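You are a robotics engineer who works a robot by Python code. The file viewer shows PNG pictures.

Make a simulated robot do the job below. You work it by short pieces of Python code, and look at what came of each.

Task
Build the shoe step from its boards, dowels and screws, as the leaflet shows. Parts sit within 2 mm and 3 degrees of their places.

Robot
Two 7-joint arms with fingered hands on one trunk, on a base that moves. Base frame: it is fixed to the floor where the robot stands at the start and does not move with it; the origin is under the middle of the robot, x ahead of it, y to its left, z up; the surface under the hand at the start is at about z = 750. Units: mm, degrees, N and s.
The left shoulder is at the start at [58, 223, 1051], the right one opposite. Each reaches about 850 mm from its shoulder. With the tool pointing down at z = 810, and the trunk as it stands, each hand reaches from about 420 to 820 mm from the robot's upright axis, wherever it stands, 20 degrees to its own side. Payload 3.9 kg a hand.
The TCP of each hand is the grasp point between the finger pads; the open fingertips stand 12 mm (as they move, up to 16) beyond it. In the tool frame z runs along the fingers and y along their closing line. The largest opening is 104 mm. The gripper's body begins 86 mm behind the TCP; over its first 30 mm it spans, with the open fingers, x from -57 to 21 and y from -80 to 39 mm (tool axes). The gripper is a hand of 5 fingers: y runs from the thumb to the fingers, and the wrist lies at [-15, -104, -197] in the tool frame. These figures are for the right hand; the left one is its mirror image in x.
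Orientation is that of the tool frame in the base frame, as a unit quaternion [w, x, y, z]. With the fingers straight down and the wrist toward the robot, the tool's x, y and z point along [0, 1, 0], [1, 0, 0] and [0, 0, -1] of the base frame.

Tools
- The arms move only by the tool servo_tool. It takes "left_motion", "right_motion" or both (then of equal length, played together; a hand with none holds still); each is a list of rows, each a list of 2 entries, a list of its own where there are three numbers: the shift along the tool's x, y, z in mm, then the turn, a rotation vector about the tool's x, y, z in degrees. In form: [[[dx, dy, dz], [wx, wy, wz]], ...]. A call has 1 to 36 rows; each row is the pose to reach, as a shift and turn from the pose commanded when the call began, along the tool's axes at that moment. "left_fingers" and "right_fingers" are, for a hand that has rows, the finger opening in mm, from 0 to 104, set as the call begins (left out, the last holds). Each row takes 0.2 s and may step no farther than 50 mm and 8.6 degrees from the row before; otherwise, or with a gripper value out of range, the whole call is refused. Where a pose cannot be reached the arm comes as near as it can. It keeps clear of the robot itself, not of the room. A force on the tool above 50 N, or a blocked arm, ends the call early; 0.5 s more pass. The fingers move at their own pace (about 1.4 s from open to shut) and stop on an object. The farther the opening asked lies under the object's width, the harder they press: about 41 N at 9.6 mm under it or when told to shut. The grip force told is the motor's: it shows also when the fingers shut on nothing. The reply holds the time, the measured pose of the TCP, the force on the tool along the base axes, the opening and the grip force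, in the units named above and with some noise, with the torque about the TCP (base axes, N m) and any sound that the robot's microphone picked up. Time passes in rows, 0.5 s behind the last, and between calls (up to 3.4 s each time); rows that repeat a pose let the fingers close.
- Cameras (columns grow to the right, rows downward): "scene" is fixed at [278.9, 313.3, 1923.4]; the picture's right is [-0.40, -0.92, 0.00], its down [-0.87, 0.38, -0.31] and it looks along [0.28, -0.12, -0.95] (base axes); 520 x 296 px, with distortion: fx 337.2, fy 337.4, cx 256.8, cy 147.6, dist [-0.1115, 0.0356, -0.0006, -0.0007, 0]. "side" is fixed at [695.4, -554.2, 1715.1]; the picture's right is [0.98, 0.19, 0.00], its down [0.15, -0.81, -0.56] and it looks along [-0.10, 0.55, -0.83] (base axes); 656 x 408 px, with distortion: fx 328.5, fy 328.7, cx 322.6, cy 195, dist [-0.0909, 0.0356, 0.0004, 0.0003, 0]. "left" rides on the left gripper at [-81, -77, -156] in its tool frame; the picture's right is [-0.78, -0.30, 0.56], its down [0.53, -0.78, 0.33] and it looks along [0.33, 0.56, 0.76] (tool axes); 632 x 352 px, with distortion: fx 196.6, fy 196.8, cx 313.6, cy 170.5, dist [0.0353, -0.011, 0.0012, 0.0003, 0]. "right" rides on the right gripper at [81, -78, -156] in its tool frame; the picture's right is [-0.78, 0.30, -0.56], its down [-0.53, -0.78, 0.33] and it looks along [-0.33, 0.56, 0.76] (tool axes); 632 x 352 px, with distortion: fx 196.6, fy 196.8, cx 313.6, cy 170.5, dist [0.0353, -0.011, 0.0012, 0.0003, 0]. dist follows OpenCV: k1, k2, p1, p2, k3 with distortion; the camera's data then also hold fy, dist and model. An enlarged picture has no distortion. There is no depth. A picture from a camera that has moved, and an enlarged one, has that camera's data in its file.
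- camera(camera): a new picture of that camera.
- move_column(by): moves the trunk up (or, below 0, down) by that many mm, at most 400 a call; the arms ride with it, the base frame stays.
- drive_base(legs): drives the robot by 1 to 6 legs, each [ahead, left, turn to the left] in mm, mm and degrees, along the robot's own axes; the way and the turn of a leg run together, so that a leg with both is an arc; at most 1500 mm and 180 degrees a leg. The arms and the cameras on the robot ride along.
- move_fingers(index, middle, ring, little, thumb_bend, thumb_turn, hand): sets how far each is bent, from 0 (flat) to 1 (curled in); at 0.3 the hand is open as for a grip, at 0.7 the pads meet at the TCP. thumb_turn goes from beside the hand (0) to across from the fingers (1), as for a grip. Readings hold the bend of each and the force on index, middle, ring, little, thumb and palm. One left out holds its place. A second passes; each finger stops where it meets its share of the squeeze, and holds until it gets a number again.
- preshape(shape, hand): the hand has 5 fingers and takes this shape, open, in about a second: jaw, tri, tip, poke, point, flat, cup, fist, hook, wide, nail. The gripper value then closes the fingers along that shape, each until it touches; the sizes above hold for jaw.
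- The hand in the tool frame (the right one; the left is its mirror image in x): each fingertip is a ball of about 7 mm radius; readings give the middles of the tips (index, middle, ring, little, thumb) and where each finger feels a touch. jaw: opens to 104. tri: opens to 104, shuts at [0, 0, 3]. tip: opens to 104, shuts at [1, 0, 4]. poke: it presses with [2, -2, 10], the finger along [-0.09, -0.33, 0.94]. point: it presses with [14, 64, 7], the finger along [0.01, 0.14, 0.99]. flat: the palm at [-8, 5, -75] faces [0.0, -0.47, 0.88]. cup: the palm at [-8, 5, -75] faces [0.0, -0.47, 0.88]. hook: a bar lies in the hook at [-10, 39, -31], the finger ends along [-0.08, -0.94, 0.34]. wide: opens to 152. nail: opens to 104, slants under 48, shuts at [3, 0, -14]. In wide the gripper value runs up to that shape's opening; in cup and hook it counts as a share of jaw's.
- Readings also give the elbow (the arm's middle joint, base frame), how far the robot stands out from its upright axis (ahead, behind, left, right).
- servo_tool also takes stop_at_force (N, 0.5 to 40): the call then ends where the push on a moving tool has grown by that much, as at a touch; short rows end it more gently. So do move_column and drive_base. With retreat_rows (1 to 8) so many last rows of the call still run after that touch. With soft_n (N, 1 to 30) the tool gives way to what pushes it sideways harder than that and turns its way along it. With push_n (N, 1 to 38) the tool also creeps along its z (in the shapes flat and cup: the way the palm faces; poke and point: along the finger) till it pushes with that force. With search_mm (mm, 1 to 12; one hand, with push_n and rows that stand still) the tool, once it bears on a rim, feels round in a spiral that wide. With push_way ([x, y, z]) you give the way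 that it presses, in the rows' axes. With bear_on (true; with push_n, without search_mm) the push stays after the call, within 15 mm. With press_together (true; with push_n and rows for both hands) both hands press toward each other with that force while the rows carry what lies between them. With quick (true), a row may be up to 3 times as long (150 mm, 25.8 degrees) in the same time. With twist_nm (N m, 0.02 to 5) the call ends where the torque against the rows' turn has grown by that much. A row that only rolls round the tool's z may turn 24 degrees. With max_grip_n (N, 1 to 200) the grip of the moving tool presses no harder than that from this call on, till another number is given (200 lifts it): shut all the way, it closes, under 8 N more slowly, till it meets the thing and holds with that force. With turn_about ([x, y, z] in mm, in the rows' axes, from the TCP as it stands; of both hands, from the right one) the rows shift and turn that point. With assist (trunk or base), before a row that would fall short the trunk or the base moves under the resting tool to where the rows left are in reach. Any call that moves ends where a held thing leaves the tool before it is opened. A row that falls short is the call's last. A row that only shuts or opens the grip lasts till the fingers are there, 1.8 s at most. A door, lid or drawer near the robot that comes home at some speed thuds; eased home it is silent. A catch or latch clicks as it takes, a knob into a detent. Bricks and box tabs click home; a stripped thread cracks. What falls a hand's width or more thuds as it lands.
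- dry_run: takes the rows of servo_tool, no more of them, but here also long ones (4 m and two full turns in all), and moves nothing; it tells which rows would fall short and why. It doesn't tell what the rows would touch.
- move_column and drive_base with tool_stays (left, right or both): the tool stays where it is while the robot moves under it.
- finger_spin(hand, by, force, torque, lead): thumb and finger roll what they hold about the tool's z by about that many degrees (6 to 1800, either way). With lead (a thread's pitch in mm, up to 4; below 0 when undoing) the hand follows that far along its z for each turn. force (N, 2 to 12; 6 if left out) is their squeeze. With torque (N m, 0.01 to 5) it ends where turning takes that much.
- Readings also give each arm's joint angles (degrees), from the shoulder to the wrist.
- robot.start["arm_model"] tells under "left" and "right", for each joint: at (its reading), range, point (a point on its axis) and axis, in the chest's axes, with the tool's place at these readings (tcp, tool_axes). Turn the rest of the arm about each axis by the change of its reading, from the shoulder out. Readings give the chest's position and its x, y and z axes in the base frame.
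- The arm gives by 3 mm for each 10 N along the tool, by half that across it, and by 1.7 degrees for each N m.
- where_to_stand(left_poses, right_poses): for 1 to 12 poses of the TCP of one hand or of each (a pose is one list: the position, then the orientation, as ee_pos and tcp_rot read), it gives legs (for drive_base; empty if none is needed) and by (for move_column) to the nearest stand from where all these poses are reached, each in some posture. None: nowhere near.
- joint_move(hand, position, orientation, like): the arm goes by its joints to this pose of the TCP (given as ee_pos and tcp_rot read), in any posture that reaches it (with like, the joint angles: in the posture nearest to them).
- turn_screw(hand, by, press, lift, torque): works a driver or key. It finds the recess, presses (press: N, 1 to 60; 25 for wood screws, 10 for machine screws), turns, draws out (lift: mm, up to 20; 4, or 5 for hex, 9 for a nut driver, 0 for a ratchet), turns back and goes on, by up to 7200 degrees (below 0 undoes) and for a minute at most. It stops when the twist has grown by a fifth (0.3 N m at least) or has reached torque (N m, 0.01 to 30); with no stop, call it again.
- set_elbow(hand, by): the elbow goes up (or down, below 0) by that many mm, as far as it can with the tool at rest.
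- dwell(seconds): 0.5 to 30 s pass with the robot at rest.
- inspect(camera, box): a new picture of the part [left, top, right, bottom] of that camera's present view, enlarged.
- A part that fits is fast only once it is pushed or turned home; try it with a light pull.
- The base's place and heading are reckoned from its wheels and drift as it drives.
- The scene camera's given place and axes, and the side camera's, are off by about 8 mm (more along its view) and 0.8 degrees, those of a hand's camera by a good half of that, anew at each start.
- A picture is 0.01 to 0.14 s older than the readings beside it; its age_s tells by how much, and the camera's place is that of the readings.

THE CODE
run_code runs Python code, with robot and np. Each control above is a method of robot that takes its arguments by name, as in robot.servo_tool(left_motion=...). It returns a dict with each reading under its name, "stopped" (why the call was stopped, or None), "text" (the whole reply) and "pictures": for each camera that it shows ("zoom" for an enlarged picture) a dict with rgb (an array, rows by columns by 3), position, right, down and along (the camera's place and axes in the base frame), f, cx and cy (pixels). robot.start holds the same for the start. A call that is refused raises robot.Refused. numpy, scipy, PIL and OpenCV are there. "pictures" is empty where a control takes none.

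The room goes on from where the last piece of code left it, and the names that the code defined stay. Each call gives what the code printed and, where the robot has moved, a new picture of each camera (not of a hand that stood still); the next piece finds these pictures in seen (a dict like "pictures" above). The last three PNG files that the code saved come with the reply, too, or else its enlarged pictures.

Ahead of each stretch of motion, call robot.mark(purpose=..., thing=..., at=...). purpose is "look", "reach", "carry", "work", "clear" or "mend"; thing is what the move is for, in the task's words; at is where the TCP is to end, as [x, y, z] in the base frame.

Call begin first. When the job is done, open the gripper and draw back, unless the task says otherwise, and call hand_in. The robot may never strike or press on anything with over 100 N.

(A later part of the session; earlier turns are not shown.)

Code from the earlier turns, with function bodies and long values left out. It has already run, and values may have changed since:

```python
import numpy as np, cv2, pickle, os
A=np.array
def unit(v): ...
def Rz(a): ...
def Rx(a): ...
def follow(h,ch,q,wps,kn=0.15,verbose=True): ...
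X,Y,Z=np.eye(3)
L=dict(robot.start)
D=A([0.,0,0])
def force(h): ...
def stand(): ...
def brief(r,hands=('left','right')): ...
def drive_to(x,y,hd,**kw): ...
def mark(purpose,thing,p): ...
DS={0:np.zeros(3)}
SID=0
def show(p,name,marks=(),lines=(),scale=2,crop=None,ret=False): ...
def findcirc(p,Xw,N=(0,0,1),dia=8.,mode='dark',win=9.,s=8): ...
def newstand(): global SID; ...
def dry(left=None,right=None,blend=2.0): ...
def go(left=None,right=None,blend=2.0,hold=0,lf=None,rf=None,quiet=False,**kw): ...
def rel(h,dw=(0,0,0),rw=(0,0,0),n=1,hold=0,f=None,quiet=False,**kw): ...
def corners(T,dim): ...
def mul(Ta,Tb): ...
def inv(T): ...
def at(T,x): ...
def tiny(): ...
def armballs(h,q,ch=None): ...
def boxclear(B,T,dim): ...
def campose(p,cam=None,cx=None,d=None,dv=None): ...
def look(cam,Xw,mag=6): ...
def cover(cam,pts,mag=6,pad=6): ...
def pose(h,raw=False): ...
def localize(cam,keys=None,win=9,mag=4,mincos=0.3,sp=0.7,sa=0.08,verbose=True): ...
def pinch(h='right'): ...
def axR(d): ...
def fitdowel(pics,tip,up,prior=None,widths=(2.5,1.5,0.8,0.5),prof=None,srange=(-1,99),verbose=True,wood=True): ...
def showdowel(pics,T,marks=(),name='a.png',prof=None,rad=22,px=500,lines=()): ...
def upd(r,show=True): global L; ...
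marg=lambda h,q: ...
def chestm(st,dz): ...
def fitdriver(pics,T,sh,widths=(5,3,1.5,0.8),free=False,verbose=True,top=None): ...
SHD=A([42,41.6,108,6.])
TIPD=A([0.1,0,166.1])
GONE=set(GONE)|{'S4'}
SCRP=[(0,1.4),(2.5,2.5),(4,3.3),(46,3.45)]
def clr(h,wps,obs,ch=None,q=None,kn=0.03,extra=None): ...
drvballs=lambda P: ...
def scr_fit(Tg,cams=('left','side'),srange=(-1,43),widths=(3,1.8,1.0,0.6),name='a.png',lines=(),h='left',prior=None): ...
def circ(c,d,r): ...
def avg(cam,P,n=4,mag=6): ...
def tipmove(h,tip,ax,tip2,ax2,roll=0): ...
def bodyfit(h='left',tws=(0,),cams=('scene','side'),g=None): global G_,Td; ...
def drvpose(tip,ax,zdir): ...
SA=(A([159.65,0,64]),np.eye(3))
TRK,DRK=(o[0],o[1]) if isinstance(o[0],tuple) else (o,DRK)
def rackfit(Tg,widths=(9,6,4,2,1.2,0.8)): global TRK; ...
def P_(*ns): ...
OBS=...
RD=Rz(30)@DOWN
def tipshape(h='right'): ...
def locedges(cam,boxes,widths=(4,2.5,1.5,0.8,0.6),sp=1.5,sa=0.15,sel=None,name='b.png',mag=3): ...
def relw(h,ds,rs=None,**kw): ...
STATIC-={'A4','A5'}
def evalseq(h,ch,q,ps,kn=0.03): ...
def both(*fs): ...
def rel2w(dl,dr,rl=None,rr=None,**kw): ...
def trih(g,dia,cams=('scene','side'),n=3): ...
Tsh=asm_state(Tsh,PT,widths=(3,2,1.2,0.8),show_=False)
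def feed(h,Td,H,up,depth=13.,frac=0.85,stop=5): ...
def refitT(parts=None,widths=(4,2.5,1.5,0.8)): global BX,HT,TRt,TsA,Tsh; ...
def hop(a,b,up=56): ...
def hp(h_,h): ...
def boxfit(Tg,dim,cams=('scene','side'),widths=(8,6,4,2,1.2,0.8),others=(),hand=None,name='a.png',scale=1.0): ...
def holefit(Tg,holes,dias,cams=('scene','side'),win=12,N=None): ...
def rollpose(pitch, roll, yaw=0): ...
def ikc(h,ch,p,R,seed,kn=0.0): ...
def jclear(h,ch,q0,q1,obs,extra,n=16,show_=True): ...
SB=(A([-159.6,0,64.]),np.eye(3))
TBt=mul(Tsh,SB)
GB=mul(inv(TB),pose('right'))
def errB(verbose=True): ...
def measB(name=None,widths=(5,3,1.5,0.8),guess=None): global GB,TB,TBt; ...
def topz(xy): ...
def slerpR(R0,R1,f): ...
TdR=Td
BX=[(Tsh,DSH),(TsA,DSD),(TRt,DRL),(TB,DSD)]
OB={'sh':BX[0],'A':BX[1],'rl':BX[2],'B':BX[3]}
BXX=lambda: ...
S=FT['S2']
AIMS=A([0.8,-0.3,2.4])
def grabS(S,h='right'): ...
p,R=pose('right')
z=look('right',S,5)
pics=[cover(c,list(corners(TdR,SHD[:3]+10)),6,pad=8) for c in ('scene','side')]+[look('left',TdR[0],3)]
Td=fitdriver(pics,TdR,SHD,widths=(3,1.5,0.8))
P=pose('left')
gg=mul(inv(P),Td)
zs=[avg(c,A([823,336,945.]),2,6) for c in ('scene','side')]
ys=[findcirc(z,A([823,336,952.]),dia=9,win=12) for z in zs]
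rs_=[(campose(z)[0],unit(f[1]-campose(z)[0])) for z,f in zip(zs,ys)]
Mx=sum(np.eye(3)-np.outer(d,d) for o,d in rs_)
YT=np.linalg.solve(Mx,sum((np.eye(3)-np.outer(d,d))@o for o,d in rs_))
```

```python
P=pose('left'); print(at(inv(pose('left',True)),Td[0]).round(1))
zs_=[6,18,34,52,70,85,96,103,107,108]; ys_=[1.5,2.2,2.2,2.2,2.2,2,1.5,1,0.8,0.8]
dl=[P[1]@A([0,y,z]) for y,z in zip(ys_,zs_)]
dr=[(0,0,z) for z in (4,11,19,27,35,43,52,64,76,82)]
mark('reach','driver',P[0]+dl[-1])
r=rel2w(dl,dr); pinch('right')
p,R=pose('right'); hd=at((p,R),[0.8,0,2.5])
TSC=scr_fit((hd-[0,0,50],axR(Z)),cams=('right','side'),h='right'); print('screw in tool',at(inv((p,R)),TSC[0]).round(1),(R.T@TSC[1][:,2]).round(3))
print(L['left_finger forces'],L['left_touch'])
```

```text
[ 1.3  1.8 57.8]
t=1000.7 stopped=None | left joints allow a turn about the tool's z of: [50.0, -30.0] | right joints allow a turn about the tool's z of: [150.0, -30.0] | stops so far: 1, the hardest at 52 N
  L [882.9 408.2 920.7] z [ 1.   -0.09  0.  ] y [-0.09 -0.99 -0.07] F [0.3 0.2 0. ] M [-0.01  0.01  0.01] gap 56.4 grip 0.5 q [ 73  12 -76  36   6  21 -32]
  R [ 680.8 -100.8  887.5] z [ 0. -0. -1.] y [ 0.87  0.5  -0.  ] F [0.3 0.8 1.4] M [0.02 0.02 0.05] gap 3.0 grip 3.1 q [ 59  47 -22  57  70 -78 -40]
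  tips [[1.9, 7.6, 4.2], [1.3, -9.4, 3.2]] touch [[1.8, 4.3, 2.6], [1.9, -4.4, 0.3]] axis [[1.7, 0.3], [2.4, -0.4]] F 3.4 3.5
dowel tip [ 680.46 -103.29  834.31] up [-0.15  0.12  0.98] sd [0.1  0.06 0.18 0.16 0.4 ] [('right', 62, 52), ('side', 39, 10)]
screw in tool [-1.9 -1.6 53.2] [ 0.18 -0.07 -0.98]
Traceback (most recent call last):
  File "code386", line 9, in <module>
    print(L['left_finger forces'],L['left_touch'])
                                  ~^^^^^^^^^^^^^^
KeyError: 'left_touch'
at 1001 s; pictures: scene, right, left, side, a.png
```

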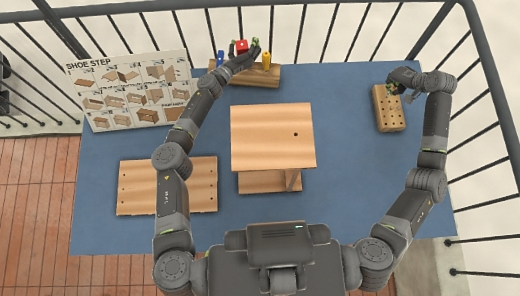

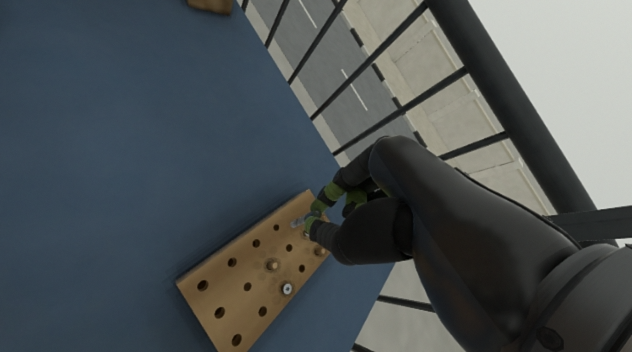

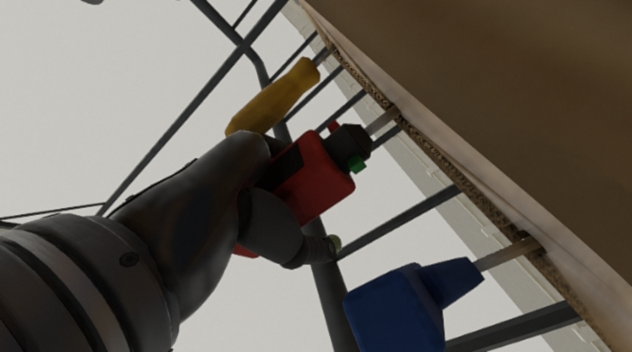

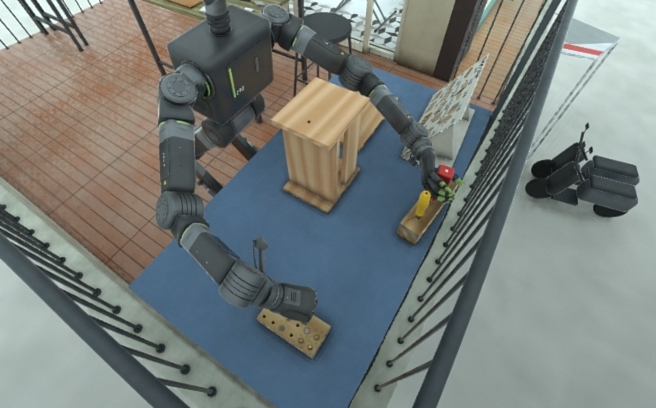

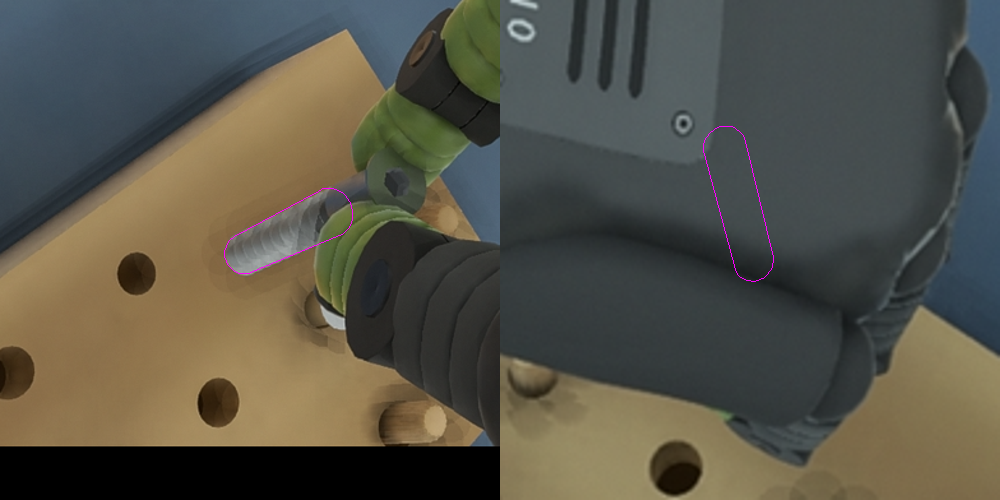

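```python
G_=mul(inv(pose('left')),Td); pics=bodyfit()
mark('reach','driver',pose('left')[0])
r=rel('left',max_grip_n=65,quiet=True)
r=upd(robot.move_fingers(hand='left',index=.92,middle=.92,ring=.92,thumb_bend=.85),False); brief(r,['left'])
print(L['left_bend'],L['left_finger forces'])
pics=bodyfit(tws=(0,-12,12)); print(Td[0].round(1),Td[1][:,2].round(3)); rackfit(TRK,widths=(4,2,1.2,0.8))
```

```text
driver in tool [  1.5  -2.3 -47.9] [-119.5   -5.9  117.1] [(0.29, 117)]
t=1002.2 stopped=None | stops so far: 1, the hardest at 52 N
  L [884.2 410.5 920.4] z [ 1.   -0.09  0.  ] y [-0.09 -0.99 -0.08] F [1.6 1.6 3.5] M [ 0.29  0.04 -0.11] gap 0.3 grip 73.0 q [ 73  11 -77  35   6  21 -32]
[0.73, 0.83, 0.79, 0.39, 0.63, 0.98] [32.7, 19.7, 11.6, 10.1, 72.5, 0.0]
  driver in tool [  1.6  -0.4 -52. ] [-121.1   -0.3  122.9] [(0.32, 123), (0.32, 123), (0.31, 122)]
[832.4 415.5 922.1] [ 0.02 -0.01 -1.  ]
fit [835.36 415.94 785.54] sd [0.02 0.02 0.05 0.03 0.04 0.01] [('scene', 176, 140, 0.1), ('side', 241, 140, 0.24)] 
  tilt 0.5 edge ends [781.7 285.3 750.1] [820.9 556.5 750.4]
at 1004 s; pictures: scene, left, side, a.png
```

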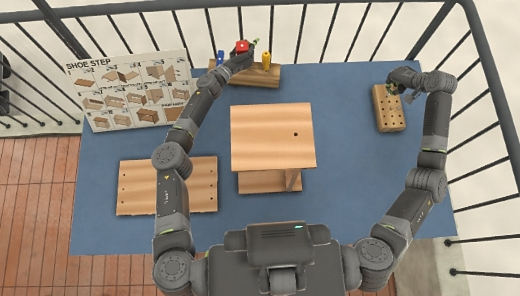

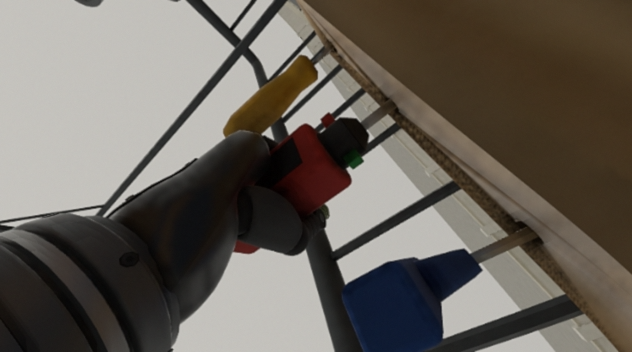

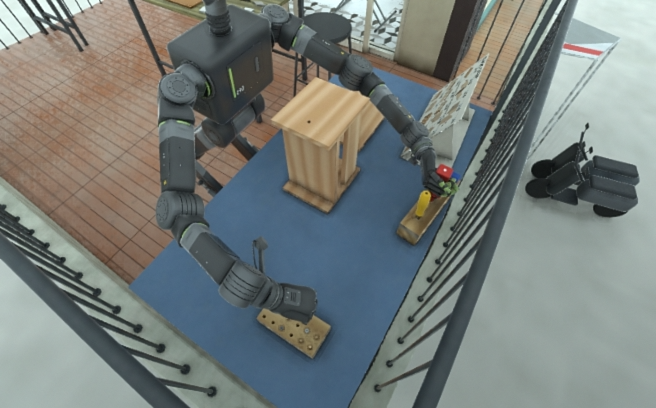

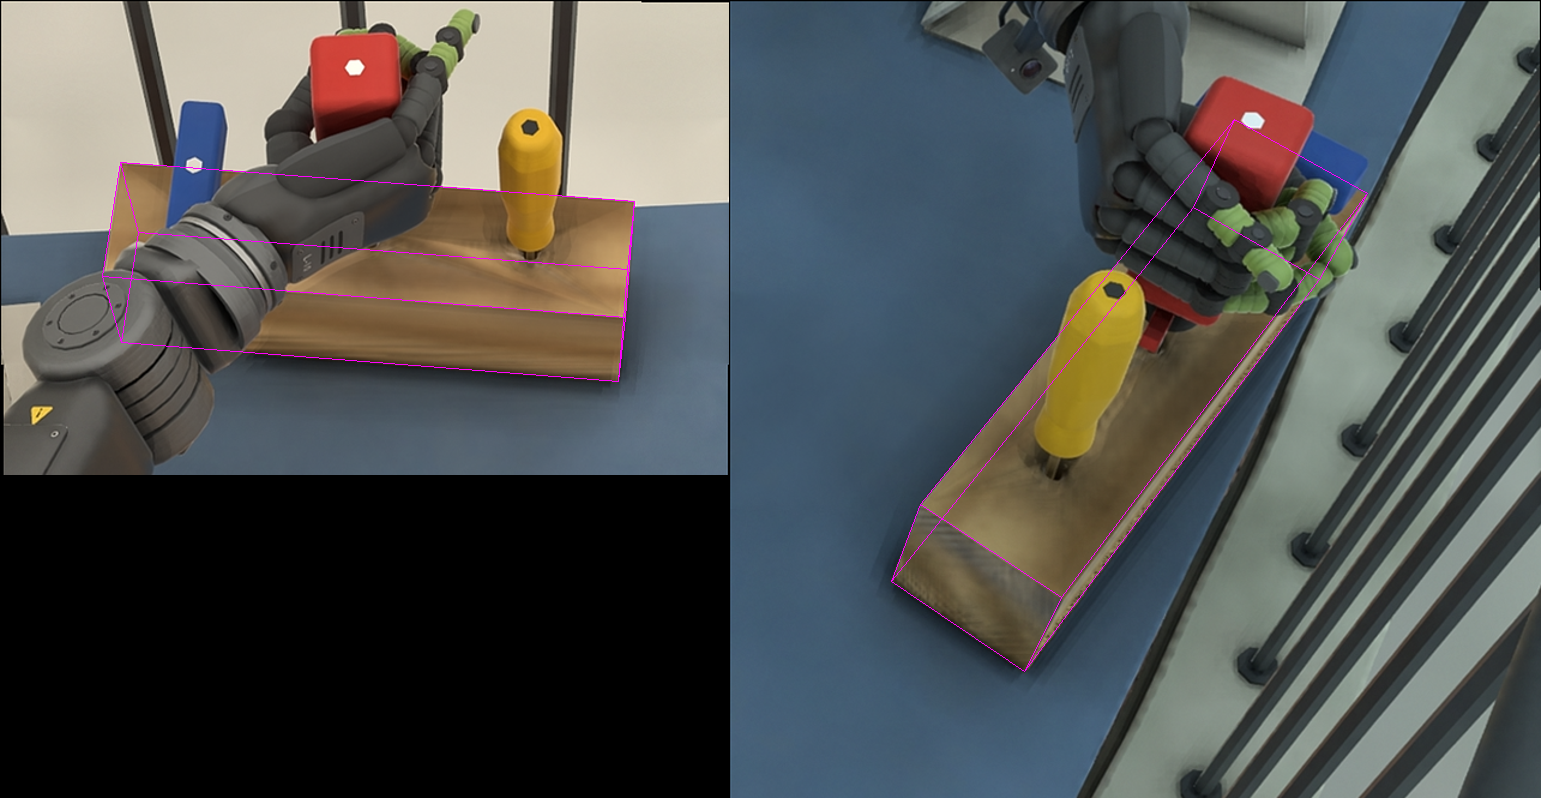

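```python
HS9=at(mul(Tsh,SB),[-7.98,0.15,-63.97]); print('hole',HS9,trih(HS9,11.0))
GBp=mul(inv(mul(Tsh,SB)),mul(TBt,GB)); RB0=mul(TBt,GB)[1]; print(RB0.round(2))
piv=at(mul(Tsh,SA),[7.98,0,-112]); print('pivot',piv)
def tipP2(P0,a,dy=0):
    Q=Rx(a); return piv+Q@(P0[0]-piv)+[0,dy,0],Q@P0[1]
qR=A(L['right_joint angles'],float); qL=A(L['left_joint angles'],float)
for st,dz in (((-130,430,0),200),((-130,330,0),200),((-100,430,0),200),((-170,380,0),200),((-130,380,0),130)):
    ch=chestm(st,dz); print(st,dz)
    Ps=(HS9+[0,0,58],RD); print('  screw drop',evalseq('right',ch,[45,30,-10,80,60,-90,-20],[Ps,(Ps[0]-[0,0,25],RD)]))
    for yy,yaw in ((425,0),(425,15),(400,0)):
        P0=(A([412,yy,1077.6]),Rz(yaw)@RB0)
        print('  pinch',yy,yaw,evalseq('right',ch,[10,2,-20,100,28,27,-48],[P0]),'tip',evalseq('right',ch,[10,2,-20,100,28,27,-48],[tipP2(P0,a,max(0,a-45)*2.5) for a in range(0,91,10)]))
    for psi in (0,-20,-40):
        print('  drv',psi,evalseq('left',ch,[60,30,-65,80,6,0,-40],[drvpose(HS9+[0,0,h_],-Z,Rz(psi)@X) for h_ in (50,-3)]))
```

```text
hole [ 459.54  278.53 1085.52] (array([ 459.72,  278.66, 1085.44]), [0.34, 0.05])
[[ 0.1  -0.08  0.99]
 [ 0.97  0.22 -0.08]
 [-0.21  0.97  0.1 ]]
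pivot [459.14 230.53 750.31]
(-130, 430, 0) 200
  screw drop (np.float64(0.0), 28, array([ 63.41,  23.24, -36.21,  77.43,  52.25, -86.97,   1.96]))
Traceback (most recent call last):
  File "code388", line 12, in <module>
    print('  pinch',yy,yaw,evalseq('right',ch,[10,2,-20,100,28,27,-48],[P0]),'tip',evalseq('right',ch,[10,2,-20,100,28,27,-48],[tipP2(P0,a,max(0,a-45)*2.5) for a in range(0,91,10)]))
                           ~~~~~~~^^^^^^^^^^^^^^^^^^^^^^^^^^^^^^^^^^^^^^^^^^
  File "code291", line 6, in evalseq
    err=max(np.linalg.norm(ch[0]+ch[1]@fk(h,q_)[0]-P[0]) for q_,P in zip(log,pts))
ValueError: max() iterable argument is empty
at 1006 s; pictures: 4237_zoom.png, 4238_zoom.png, 4239_zoom.png
```

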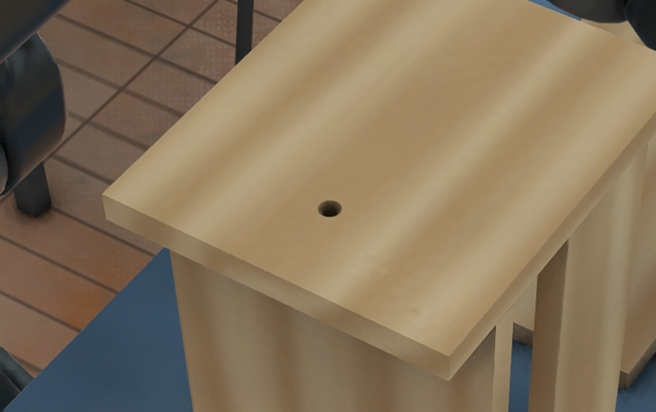

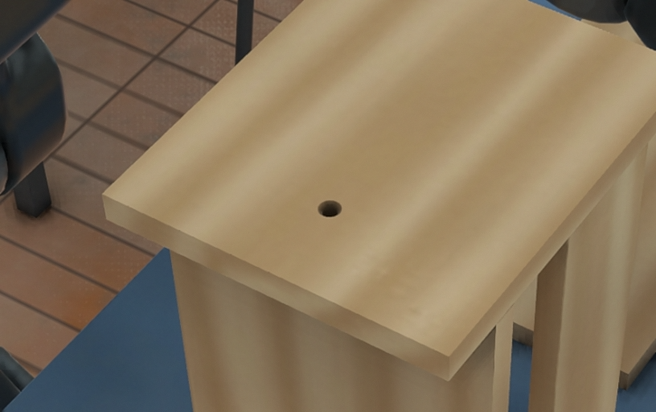

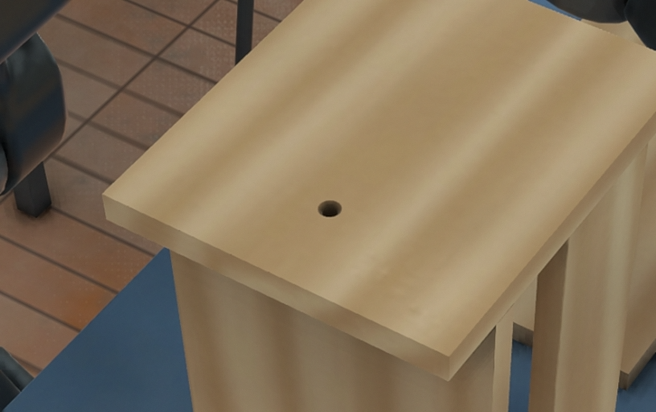

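```python
np.set_printoptions(linewidth=200)
def ev(*a):
    e,m,q=evalseq(*a); return (float(e),m,q.round().astype(int).tolist())
for st,dz in (((-130,430,0),200),((-130,500,0),200),((-100,430,0),200),((-170,430,0),200),((-130,430,0),130)):
    ch=chestm(st,dz); print(st,dz)
    Ps=(HS9+[0,0,58],RD); print('  screw drop',ev('right',ch,[45,30,-10,80,60,-90,-20],[Ps,(Ps[0]-[0,0,25],RD)]))
    for yy,yaw in ((425,0),(425,20),(400,10)):
        P0=(A([412,yy,1077.6]),Rz(yaw)@RB0)
        print('  pinch',yy,yaw,ev('right',ch,[10,2,-20,100,28,27,-48],[P0,P0]),'tip',ev('right',ch,[10,2,-20,100,28,27,-48],[tipP2(P0,a,max(0,a-45)*2.5) for a in range(0,91,10)]))
    for psi in (0,-20,-40):
        print('  drv',psi,ev('left',ch,[60,30,-65,80,6,0,-40],[drvpose(HS9+[0,0,h_],-Z,Rz(psi)@X) for h_ in (50,-3)]))
tiny()
```

```text
(-130, 430, 0) 200
  screw drop (0.0, 28, [63, 23, -36, 77, 52, -87, 2])
  pinch 425 0 (0.0, 19, [12, -4, -32, 80, 34, 44, -57]) tip (0.0, 20, [3, 8, 3, 83, 92, 38, -8])
  pinch 425 20 (0.0, 32, [17, 9, -38, 82, 32, 40, -33]) tip (0.0, 33, [10, 15, -11, 63, 74, 58, 34])
  pinch 400 10 (0.0, 28, [12, 5, -32, 84, 32, 39, -43]) tip (0.0, 29, [7, 13, -6, 68, 77, 49, 22])
  drv 0 (0.0, 25, [77, 3, -73, 74, 12, -35, -32])
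  drv -20 (0.0, 30, [91, 7, -95, 67, 32, -3, -30])
  drv -40 (0.0, 26, [93, 3, -102, 50, 12, 31, -6])
(-130, 500, 0) 200
  screw drop (0.0, 28, [62, 30, -32, 76, 56, -87, -5])
  pinch 425 0 (0.0, 26, [9, 3, -26, 87, 33, 40, -50]) tip (0.0, 26, [5, 11, 13, 78, 89, 28, -4])
  pinch 425 20 (0.0, 40, [15, 17, -35, 86, 32, 40, -26]) tip (0.0, 42, [11, 21, -9, 58, 73, 54, 41])
  pinch 400 10 (0.0, 36, [10, 13, -28, 88, 32, 38, -36]) tip (0.0, 37, [8, 19, -3, 63, 75, 44, 29])
  drv 0 (0.0, 13, [79, -10, -74, 59, 9, -33, -29])
  drv -20 (0.0, 17, [91, -5, -96, 54, 36, -2, -32])
  drv -40 (0.0, 11, [91, -11, -101, 33, 9, 34, -2])
(-100, 430, 0) 200
  screw drop (0.0, 26, [61, 27, -37, 86, 54, -89, 7])
  pinch 425 0 (0.0, 19, [7, -4, -32, 86, 33, 43, -59]) tip (0.0, 20, [-2, 8, 4, 89, 93, 38, -9])
  pinch 425 20 (0.0, 33, [12, 10, -37, 88, 31, 38, -35]) tip (0.0, 34, [4, 16, -10, 71, 75, 58, 32])
  pinch 400 10 (0.0, 28, [7, 5, -32, 90, 31, 38, -45]) tip (0.0, 29, [1, 14, -5, 75, 78, 49, 20])
  drv 0 (0.0, 27, [75, 4, -72, 82, 10, -41, -31])
  drv -20 (0.0, 33, [87, 10, -89, 77, 30, -11, -33])
  drv -40 (0.0, 30, [94, 8, -102, 62, 16, 24, -10])
(-170, 430, 0) 200
  screw drop (0.0, 31, [67, 18, -35, 64, 50, -84, -5])
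  pinch 425 0 (0.0, 18, [19, -5, -32, 70, 35, 46, -54]) tip (0.0, 19, [11, 9, 1, 73, 89, 38, -5])
  pinch 425 20 (0.0, 30, [24, 7, -39, 72, 32, 42, -29]) tip (0.0, 32, [19, 14, -14, 51, 72, 58, 38])
  pinch 400 10 (0.0, 27, [19, 4, -33, 75, 32, 42, -40]) tip (0.0, 28, [15, 13, -8, 57, 75, 50, 25])
  drv 0 (0.0, 22, [80, -1, -76, 61, 16, -27, -34])
  drv -20 (0.0, 23, [94, 1, -103, 52, 28, 8, -18])
  drv -40 (0.0, 13, [89, -8, -99, 22, 5, 47, -1])
(-130, 430, 0) 130
  screw drop (0.0, 22, [77, 26, -40, 80, 59, -93, 7])
  pinch 425 0 (0.0, 15, [13, -8, -28, 96, 36, 29, -66]) tip (0.0, 15, [6, -1, 14, 100, 108, 29, -38])
  pinch 425 20 (0.0, 30, [18, 7, -32, 98, 34, 24, -39]) tip (0.0, 31, [7, 12, 0, 86, 77, 46, 17])
  pinch 400 10 (0.0, 25, [14, 2, -27, 100, 34, 24, -50]) tip (0.0, 25, [5, 7, 6, 89, 82, 37, 3])
  drv 0 (0.0, 26, [91, 4, -74, 78, 22, -41, -33])
  drv -20 (0.0, 30, [107, 9, -98, 72, 46, -6, -33])
  drv -40 (0.0, 27, [107, 6, -105, 57, 16, 28, 0])
at 1006 s; pictures: none, as the robot has not moved
```

```python
mark('carry','driver',A([735,470,1160.]))
P=pose('left'); up=-Td[1][:,2]; up=unit(up+Z)
hs=[1,6,16,30,46,62,78,92]
r=relw('left',[up*h_+[0,0.5,0] for h_ in hs],[(1.0*min(1,(i+1)/2),0,0) for i in range(len(hs))])
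pics=bodyfit(); print(at(Td,TIPD).round(1),Td[1][:,2].round(3),L['left_finger forces']); rackfit(TRK,widths=(4,2,1.2,0.8)); tiny()
```

```text
t=1008.6 stopped=None | left joints allow a turn about the tool's z of: [50.0, -100.0] | stops so far: 1, the hardest at 52 N
  L [ 883.9  410.6 1012.6] z [ 1.   -0.08 -0.  ] y [-0.08 -0.99 -0.09] F [ 0.2  0.2 -3. ] M [ 0.01 -0.13 -0.03] gap 0.3 grip 68.2 q [ 84  18 -86  49   6  11 -20]
  driver in tool [  0.7  -0.5 -53.1] [-120.7    1.4  123.3] [(0.34, 123)]
[834.9 412.6 847.4] [ 0.02 -0.02 -1.  ] [33.7, 19.0, 9.4, 7.3, 67.4, 0.0]
fit [835.35 415.97 785.64] sd [0.02 0.02 0.04 0.03 0.03 0.01] [('scene', 193, 144, 0.07), ('side', 278, 159, 0.22)] 
  tilt 0.5 edge ends [781.8 285.3 750.1] [820.9 556.5 750.5]
at 1009 s; pictures: scene, left, side, a.png
```

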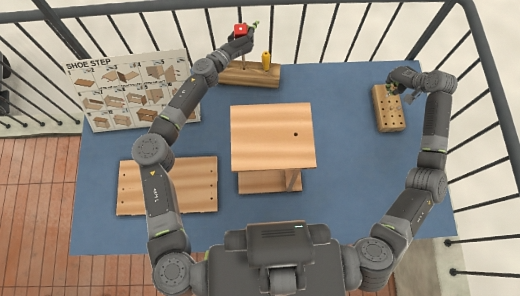

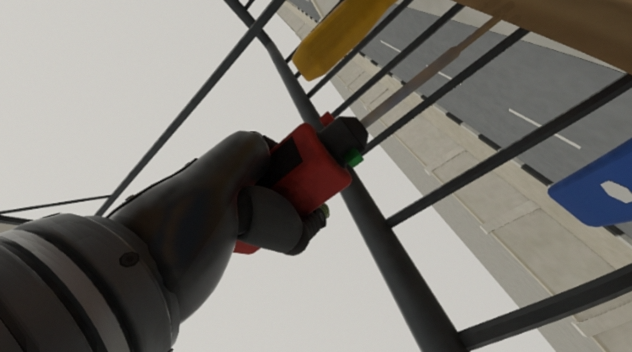

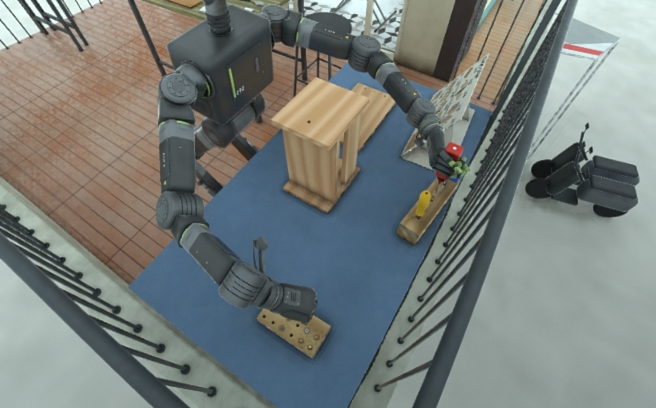

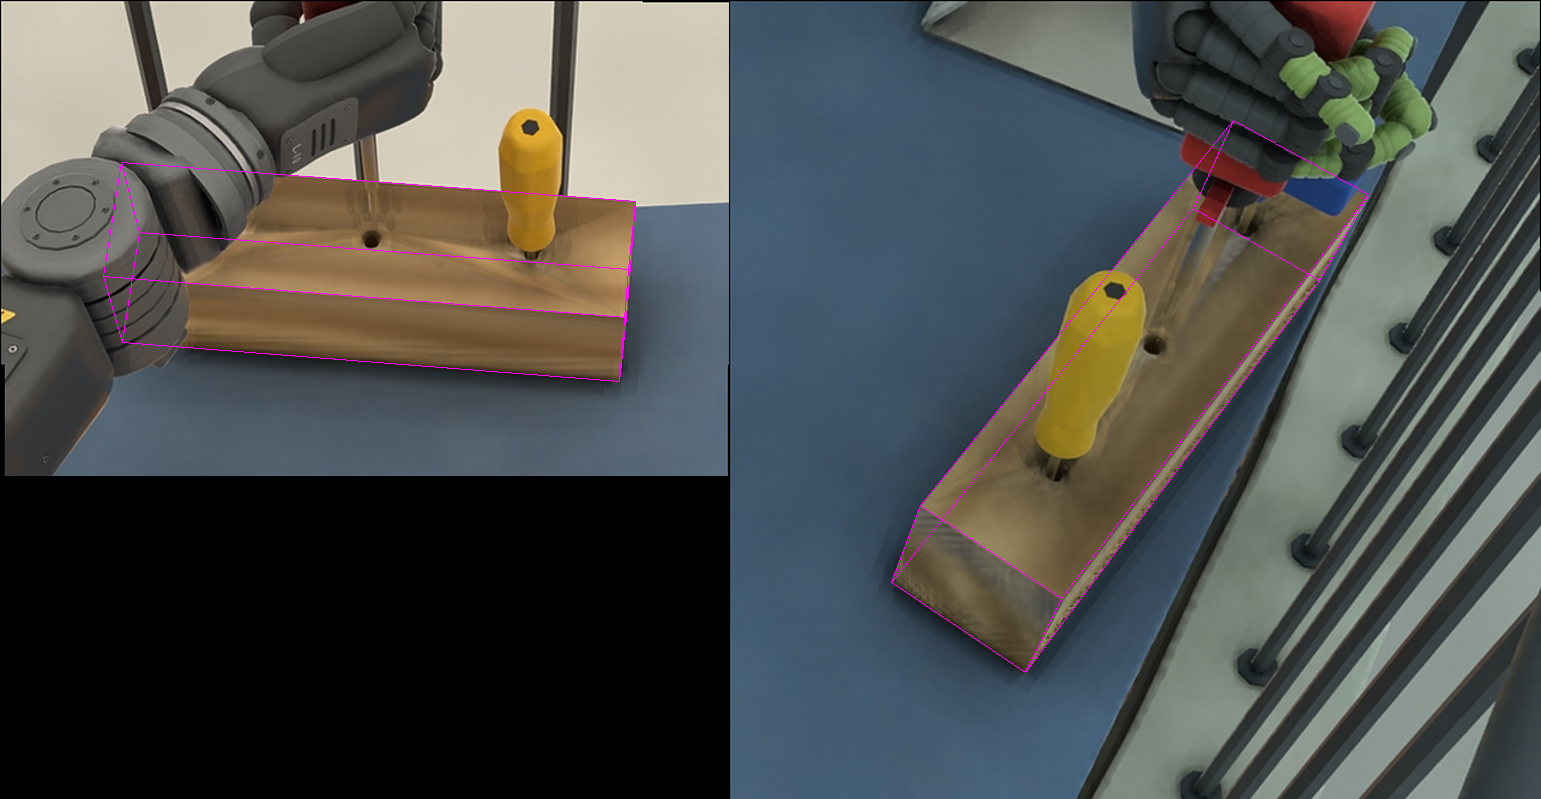

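```python
RH=at(TRK,[-1,0,34.5]); 
OBS['drv0']=OBS.pop('drv'); TdR=Td; OB2=dict(OB,leaf=OBS['leaf'],rack=OBS['rack'],key=OBS['key'],yel=OBS['yel'])
st=(-120,430,0); sh=A([st[0]-stand()[0],st[1]-stand()[1],130.])
Ls=drvpose(A([500,520,1135.])-sh,-Z,Rz(-15)@X); print(Ls[0])
pl,Rl=pose('left'); pr,Rr=pose('right')
wl=[(pl+[-25,5,75],Rl),Ls]; Rs=(A([445,130,1165.])-sh,RD); wr=[(Rs[0],RD,25)]
qL1=clr('left',wl,OB2,extra=drvballs); qR1=clr('right',wr,OB,extra=both(tipshape(),lambda P:[(at(P,[0,0,53]),4)]))
for f in np.linspace(0,1,5):
    c_=chestm((stand()[0]+sh[0]*f,stand()[1]+sh[1]*f,0),200); o={}
    for h,q,P,ex in (('left',qL1,Ls,drvballs),('right',qR1,Rs,lambda P:[(at(P,[0,0,53]),4)])):
        P=(P[0]+[sh[0]*f,sh[1]*f,130],P[1]); w,log=follow(h,c_,q,[P]*3,0.03,verbose=False)
        o[h]=[round(min(boxclear(armballs(h,log[-1],c_)+ex(P),*b) for b in BX)),round(marg(h,log[-1]))]
    print(round(f,1),o)
r=dry(left=wl,right=wr)
```

```text
[ 757.51  440.33 1168.97]
  err 0.0 marg 38 {'sh': 197, 'A': 223, 'rl': 106, 'B': 86, 'leaf': 53, 'rack': 26, 'key': 55, 'yel': 39} rail 64 end [ 116   41 -109   88   12    8    0]
  err 0.0 marg 25 {'sh': 180, 'A': 285, 'rl': 254, 'B': 138} rail 167 end [ 73  46 -34  87  71 -90  -3]
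0.0 {'left': [157, 40], 'right': [188, 31]}
0.2 {'left': [110, 40], 'right': [154, 31]}
0.5 {'left': [75, 40], 'right': [131, 31]}
0.8 {'left': [69, 40], 'right': [116, 31]}
1.0 {'left': [81, 40], 'right': [100, 31]}
rows 11 every row is in reach
left fingertips at the last pose, as now bent (base frame): [[859.0, 139.0, 1162.0], [849.0, 163.0, 1180.0], [853.0, 156.0, 1195.0], [823.0, 107.0, 1207.0], [867.0, 146.0, 1164.0]]
right fingertips at the last pose, as now bent (base frame): [[637.0, -171.0, 1031.0], [626.0, -182.0, 1088.0], [626.0, -199.0, 1096.0], [627.0, -211.0, 1101.0], [619.0, -174.0, 1032.0]]
at 1009 s; pictures: scene, side
```

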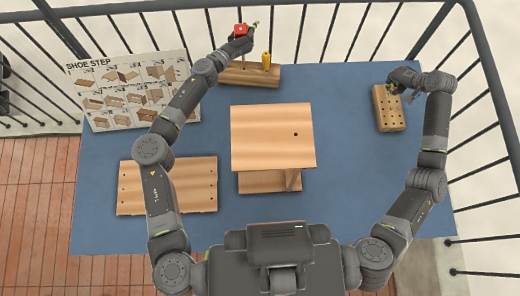

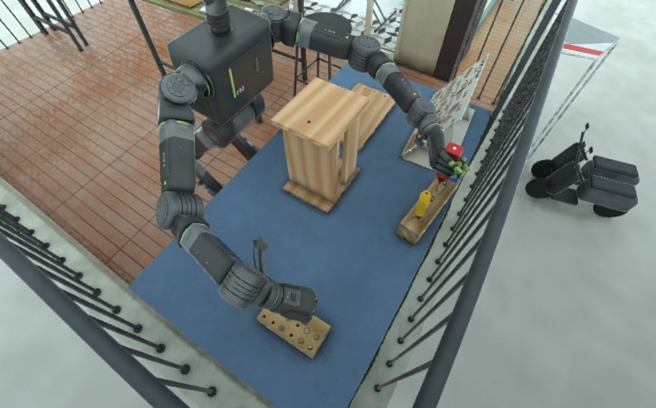

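```python
mark('carry','screw',HS9+[0,0,60])
r=go(left=wl,right=wr)
if not r['stopped']:
    r=upd(robot.move_column(by=130),False); print(r['stopped'],r.get('trunk travel left'),pose('left')[0].round(),pose('right')[0].round())
    if not r['stopped']: r=drive_to(*st); newstand(); brief(r); pinch('right')
```

```text
t=1011.3 stopped=None | left joints allow a turn about the tool's z of: [50.0, -100.0] | right joints allow a turn about the tool's z of: [160.0, -70.0] | stops so far: 1, the hardest at 52 N
  L [ 757.5  441.  1169.6] z [ 0.96 -0.26 -0.03] y [-0.27 -0.96 -0.1 ] F [-0.2  0.9 -3.7] M [-0.08 -0.18  0.03] gap 0.3 grip 67.6 q [ 116   41 -109   87   13    9   -1]
  R [ 651.4   65.6 1034.1] z [ 0. -0. -1.] y [0.87 0.5  0.  ] F [-0.3 -0.4 -0.5] M [-0.02  0.02  0.  ] gap 0.8 grip 3.2 q [ 69  42 -26  87  65 -95  -6]
None None [ 759.  442. 1298.] [ 651.   65. 1164.]
t=1015.6 stopped=None | stops so far: 1, the hardest at 52 N
  L [ 553.   509.7 1298.3] z [ 0.96 -0.26 -0.03] y [-0.26 -0.96 -0.1 ] F [-0.4  0.1 -3.2] M [-0.04 -0.15  0.02] gap 0.3 grip 67.5 q [ 107   39 -104   81   -5   12   13]
  R [ 446.3  132.4 1165.7] z [ 0. -0. -1.] y [ 0.86  0.5  -0.  ] F [-0.1 -0.3 -0.1] M [ 0.   -0.01 -0.01] gap 0.8 grip 3.0 q [ 66  38 -25  81  62 -95  -9]
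stand [-122.    428.6     0.18]
t=1015.6 stopped=None | stops so far: 1, the hardest at 52 N
  L [ 553.   509.7 1298.3] z [ 0.96 -0.26 -0.03] y [-0.26 -0.96 -0.1 ] F [-0.4  0.1 -3.2] M [-0.04 -0.15  0.02] gap 0.3 grip 67.5 q [ 107   39 -104   81   -5   12   13]
  R [ 446.3  132.4 1165.7] z [ 0. -0. -1.] y [ 0.86  0.5  -0.  ] F [-0.1 -0.3 -0.1] M [ 0.   -0.01 -0.01] gap 0.8 grip 3.0 q [ 66  38 -25  81  62 -95  -9]
  tips [[0.8, 9.7, 4.9], [1.3, -9.4, 3.2]] touch [[2.3, 4.2, 2.0], [1.5, -2.8, 1.9]] axis [[3.4, 0.3], [1.6, 1.2]] F 3.5 3.4
at 1016 s; pictures: scene, right, left, side
```

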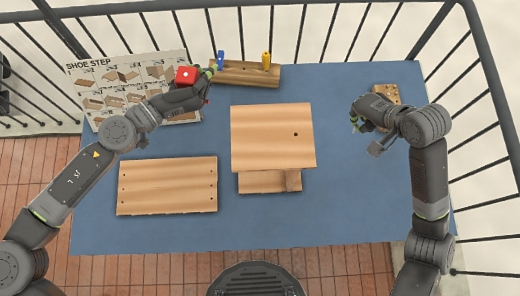

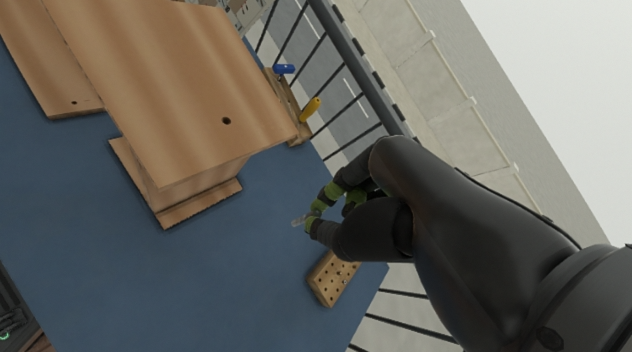

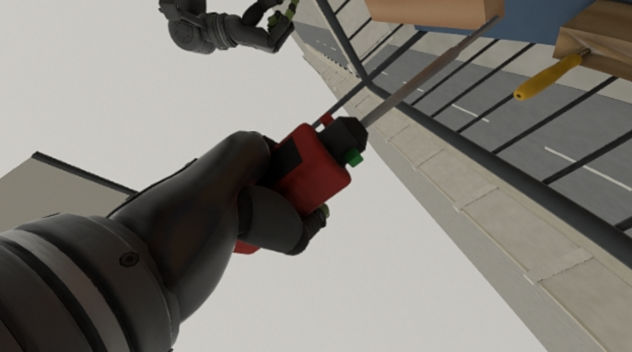

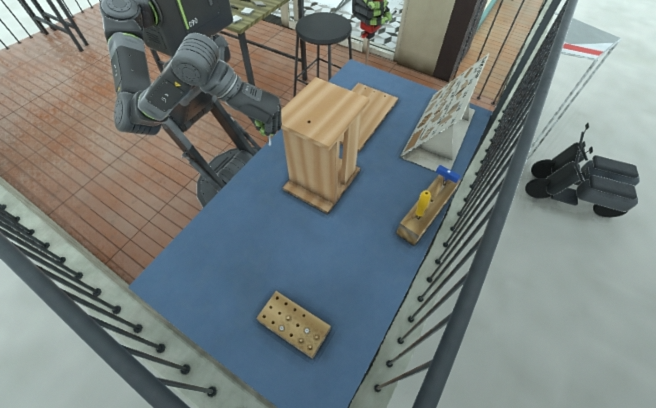

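```python
def fixstand(h,boxes,**kw):
    global D
    dv=locedges(h,boxes,name=None,widths=(8,5,3,1.5,0.8),sp=5,sa=0.25,**kw); off=pose(h)[0]-pose(h,True)[0]; print('  offset',off.round(2))
    DS[SID][:2]+=off[:2]; D=DS[SID].copy(); locedges(h,boxes,name=None,**kw); print('  left over',(pose(h)[0]-pose(h,True)[0]).round(2))
refitT(); fixstand('right',BX)
p,R=pose('right'); hd=at((p,R),[1.8,0,1.5])
def scrfit(hd,up=Z,cams=('right','side','scene'),w=1.5,srange=(-1,38),name='a.png',lines=()):
    zs=[avg(c,hd-up*28,2,6 if c not in('left','right') else 5) for c in cams]
    T=fitdowel(zs,hd-up*50,up,prof=SCRP,srange=srange,wood=False,widths=(3,1.8,1.0,0.6),prior=lambda t:(at(t,[0,0,50])-hd)/w); showdowel(zs,T,prof=SCRP,rad=36,name=name,lines=lines); return T
TSC=scrfit(hd); GS=mul(inv((p,R)),TSC); print(GS[0].round(1),GS[1][:,2].round(3),at(GS,[0,0,50]).round(1))
```

```text
asm [459.84 278.58 917.73] sd [0.03 0.04 0.04 0.02 0.01 0.01] [('scene', 310, 267), ('side', 443, 341)]
  T moved [ 0.17  0.06 -0.22] [ 0.04 -0.    0.04]
asm [ 347.01  170.69 1312.12] sd [0.05 0.05 0.04 0.01 0.01 0.01] [('right', 76, 46), ('right', 71, 62), ('right', 0, 0), ('right', 315, 150), ('right', 226, 168), ('right', 0, 0), ('right', 0, 0), ('right', 0, 0), ('right', 0, 0)]
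  dv [-0.96  1.74 -1.65  0.27  0.1   0.07]
  offset [-1.74 -0.37  0.48]
asm [ 343.66  169.67 1312.04] sd [0.05 0.05 0.03 0.   0.01 0.01] [('right', 77, 46), ('right', 71, 63), ('right', 0, 0), ('right', 309, 192), ('right', 227, 176), ('right', 0, 0), ('right', 0, 0), ('right', 0, 0), ('right', 0, 0)]
  dv [-0.22  0.51 -0.69  0.23  0.15  0.04]
  left over [-0.09  0.08  0.64]
dowel tip [ 443.54  132.32 1117.5 ] up [0.08 0.01 1.  ] sd [0.07 0.05 0.12 0.19 0.24] [('right', 78, 21), ('side', 93, 82), ('scene', 63, 37)]
[ 0.8 -0.9 48.8] [-0.04  0.08 -1.  ] [-1.1  3.  -1. ]
at 1016 s; pictures: a.png
```

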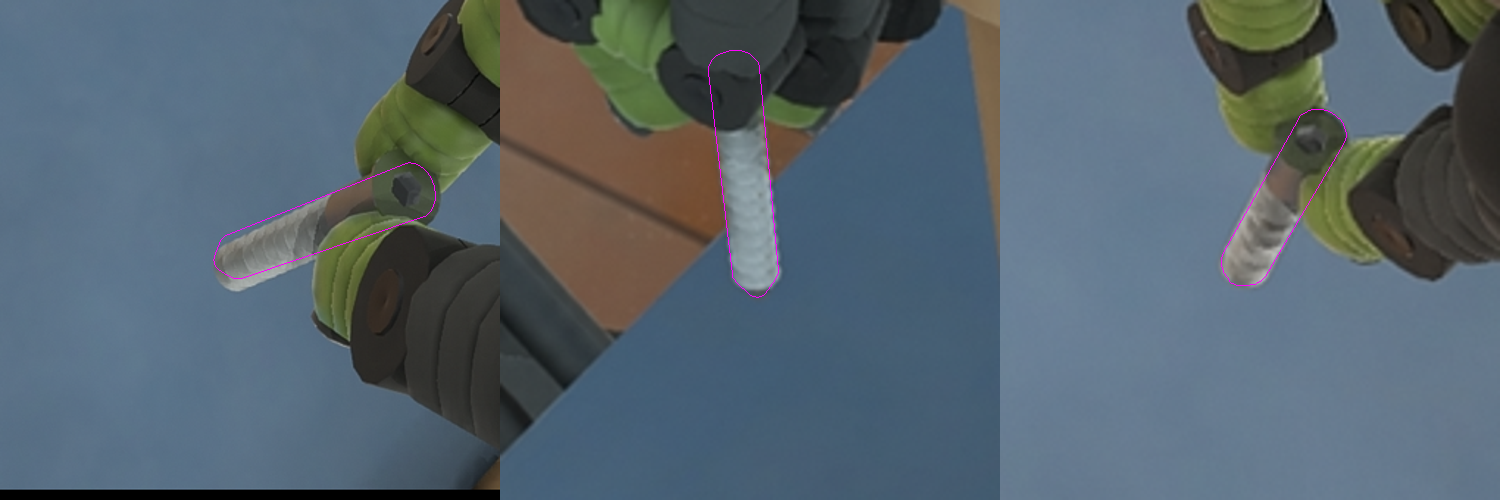

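```python
HS9=A([459.7,278.65,1085.5])
Pt=tipmove('right',TSC[0],TSC[1][:,2],HS9+[0,0,7],Z)
ws=[(Pt[0]+[-2,-25,14],Pt[1],30),Pt+(10,)]
clr('right',ws,OB,extra=both(tipshape(),lambda P:[(at(P,GS[0]),2)]))
r=go(right=ws,hold=1)
locedges('right',BX,name=None); P=pose('right'); T_=mul(P,GS)
TSC=scrfit(at(T_,[0,0,50]),T_[1][:,2],lines=[circ(HS9,Z,5.5)],w=1.0); print((TSC[0]-HS9).round(2))
```

```text
err 0.0 marg 24 {'sh': 21, 'A': 324, 'rl': 103, 'B': 5} rail 350 end [ 70  32 -45  89  58 -82  11]
t=1018.3 stopped=None | right joints allow a turn about the tool's z of: [150.0, -90.0] | stops so far: 1, the hardest at 52 N
  R [ 457.8  278.2 1139.6] z [ 0.08  0.01 -1.  ] y [0.86 0.5  0.08] F [-1.   0.1  0. ] M [0.03 0.   0.01] gap 0.8 grip 3.2 q [ 64  26 -33  89  50 -89   6]
asm [ 343.5   314.54 1277.31] sd [0.04 0.07 0.03 0.01 0.01 0.01] [('right', 44, 43), ('right', 45, 43), ('right', 0, 0), ('right', 104, 92), ('right', 49, 38), ('right', 0, 0), ('right', 205, 185), ('right', 62, 59), ('right', 0, 0)]
  dv [ 0.71 -0.45  0.46  0.22 -0.16 -0.03]
dowel tip [ 460.09  278.87 1091.59] up [-0.05  0.05  1.  ] sd [0.05 0.04 0.07 0.13 0.14] [('right', 75, 66), ('side', 110, 90), ('scene', 49, 28)]
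[0.39 0.22 6.09]
at 1018 s; pictures: scene, right, side, a.png
```

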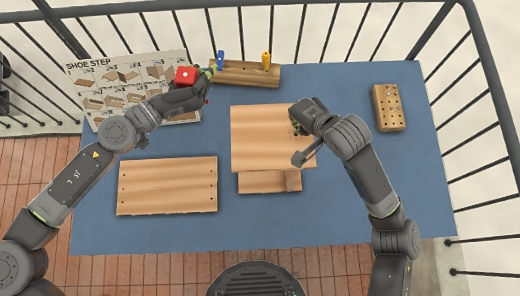

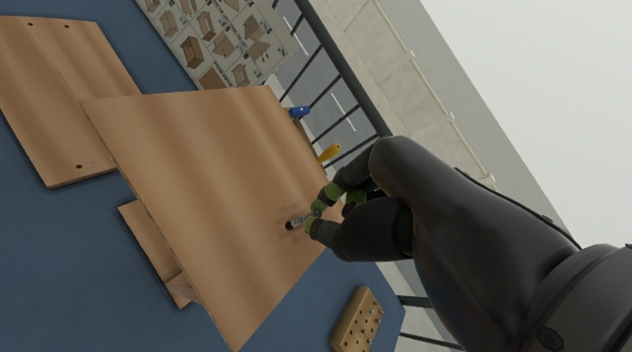

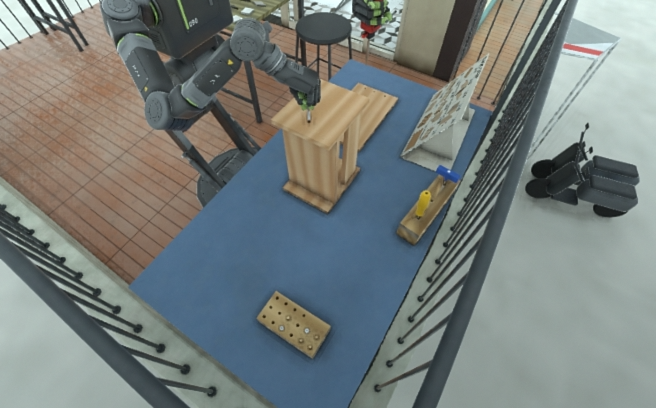

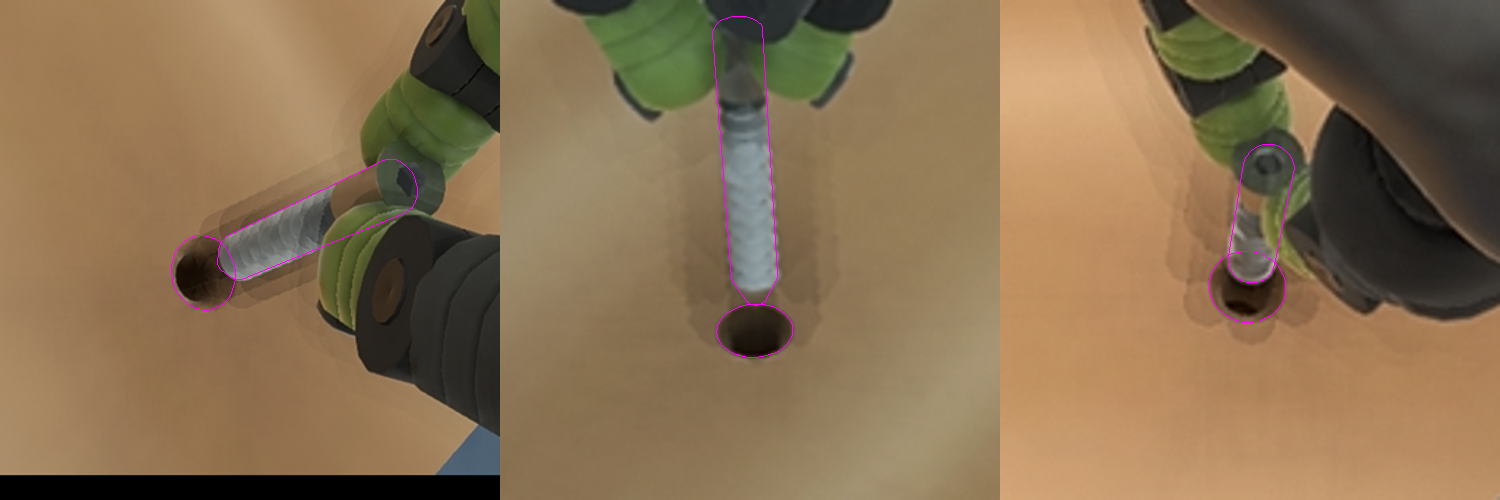

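```python
hd=at(TSC,[0,0,50]); lat=(HS9-hd)*[1,1,0]; lat0=(HS9-TSC[0])*[1,1,0]; print(lat)
mark('work','screw',pose('right')[0]+lat-[0,0,26])
ds=[lat0-[0,0,4],lat0-[0,0,9],lat0*0.6+lat*0.4-[0,0,13],lat*0.8-[0,0,17],lat-[0,0,21],lat-[0,0,24],lat-[0,0,27],lat-[0,0,29]]
p0=pose('right')[0]; r=relw('right',ds,stop_at_force=2.0); print((pose('right')[0]-p0).round(1)); pinch('right')
hd=hd+(pose('right')[0]-p0)
TSC=scrfit(hd,Z,srange=(24,42),lines=[circ(HS9,Z,5.5)],w=0.7); print((TSC[0]-HS9).round(2))
```

```text
[ 2.33 -2.79 -0.  ]
t=1020.5 stopped=stopped in row 8 (right hand): the force on the tool changed by as much as was asked; the commanded pose now lies on the row's line, as far along as the tool got | right joints allow a turn about the tool's z of: [70.0, -90.0] | stops so far: 1, the hardest at 52 N | stopped in row 8 (right hand): the force on the tool changed by as much as was asked; the commanded pose now lies on the row's line, as far along as the tool got
  R [ 459.3  274.8 1112.8] z [ 0.08  0.01 -1.  ] y [0.86 0.5  0.08] F [ 0.2  0.7 -0.6] M [ 0.01  0.   -0.01] gap 0.4 grip 2.6 q [ 60  26 -33  90  49 -86   5]
[  0.5  -4.3 -27. ]
  tips [[1.2, 7.7, 3.5], [1.3, -9.4, 3.2]] touch [[2.7, 3.4, 2.8], [3.3, -1.6, 3.3]] axis [[4.0, -0.4], [4.3, 2.3]] F 3.1 2.9
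dowel tip [ 463.27  276.   1064.85] up [-0.09  0.04  0.99] sd [0.68 0.36 0.71 0.64 1.27] [('right', 21, 18), ('side', 34, 30), ('scene', 10, 4)]
[  3.57  -2.65 -20.65]
at 1021 s; pictures: scene, right, side, a.png
```

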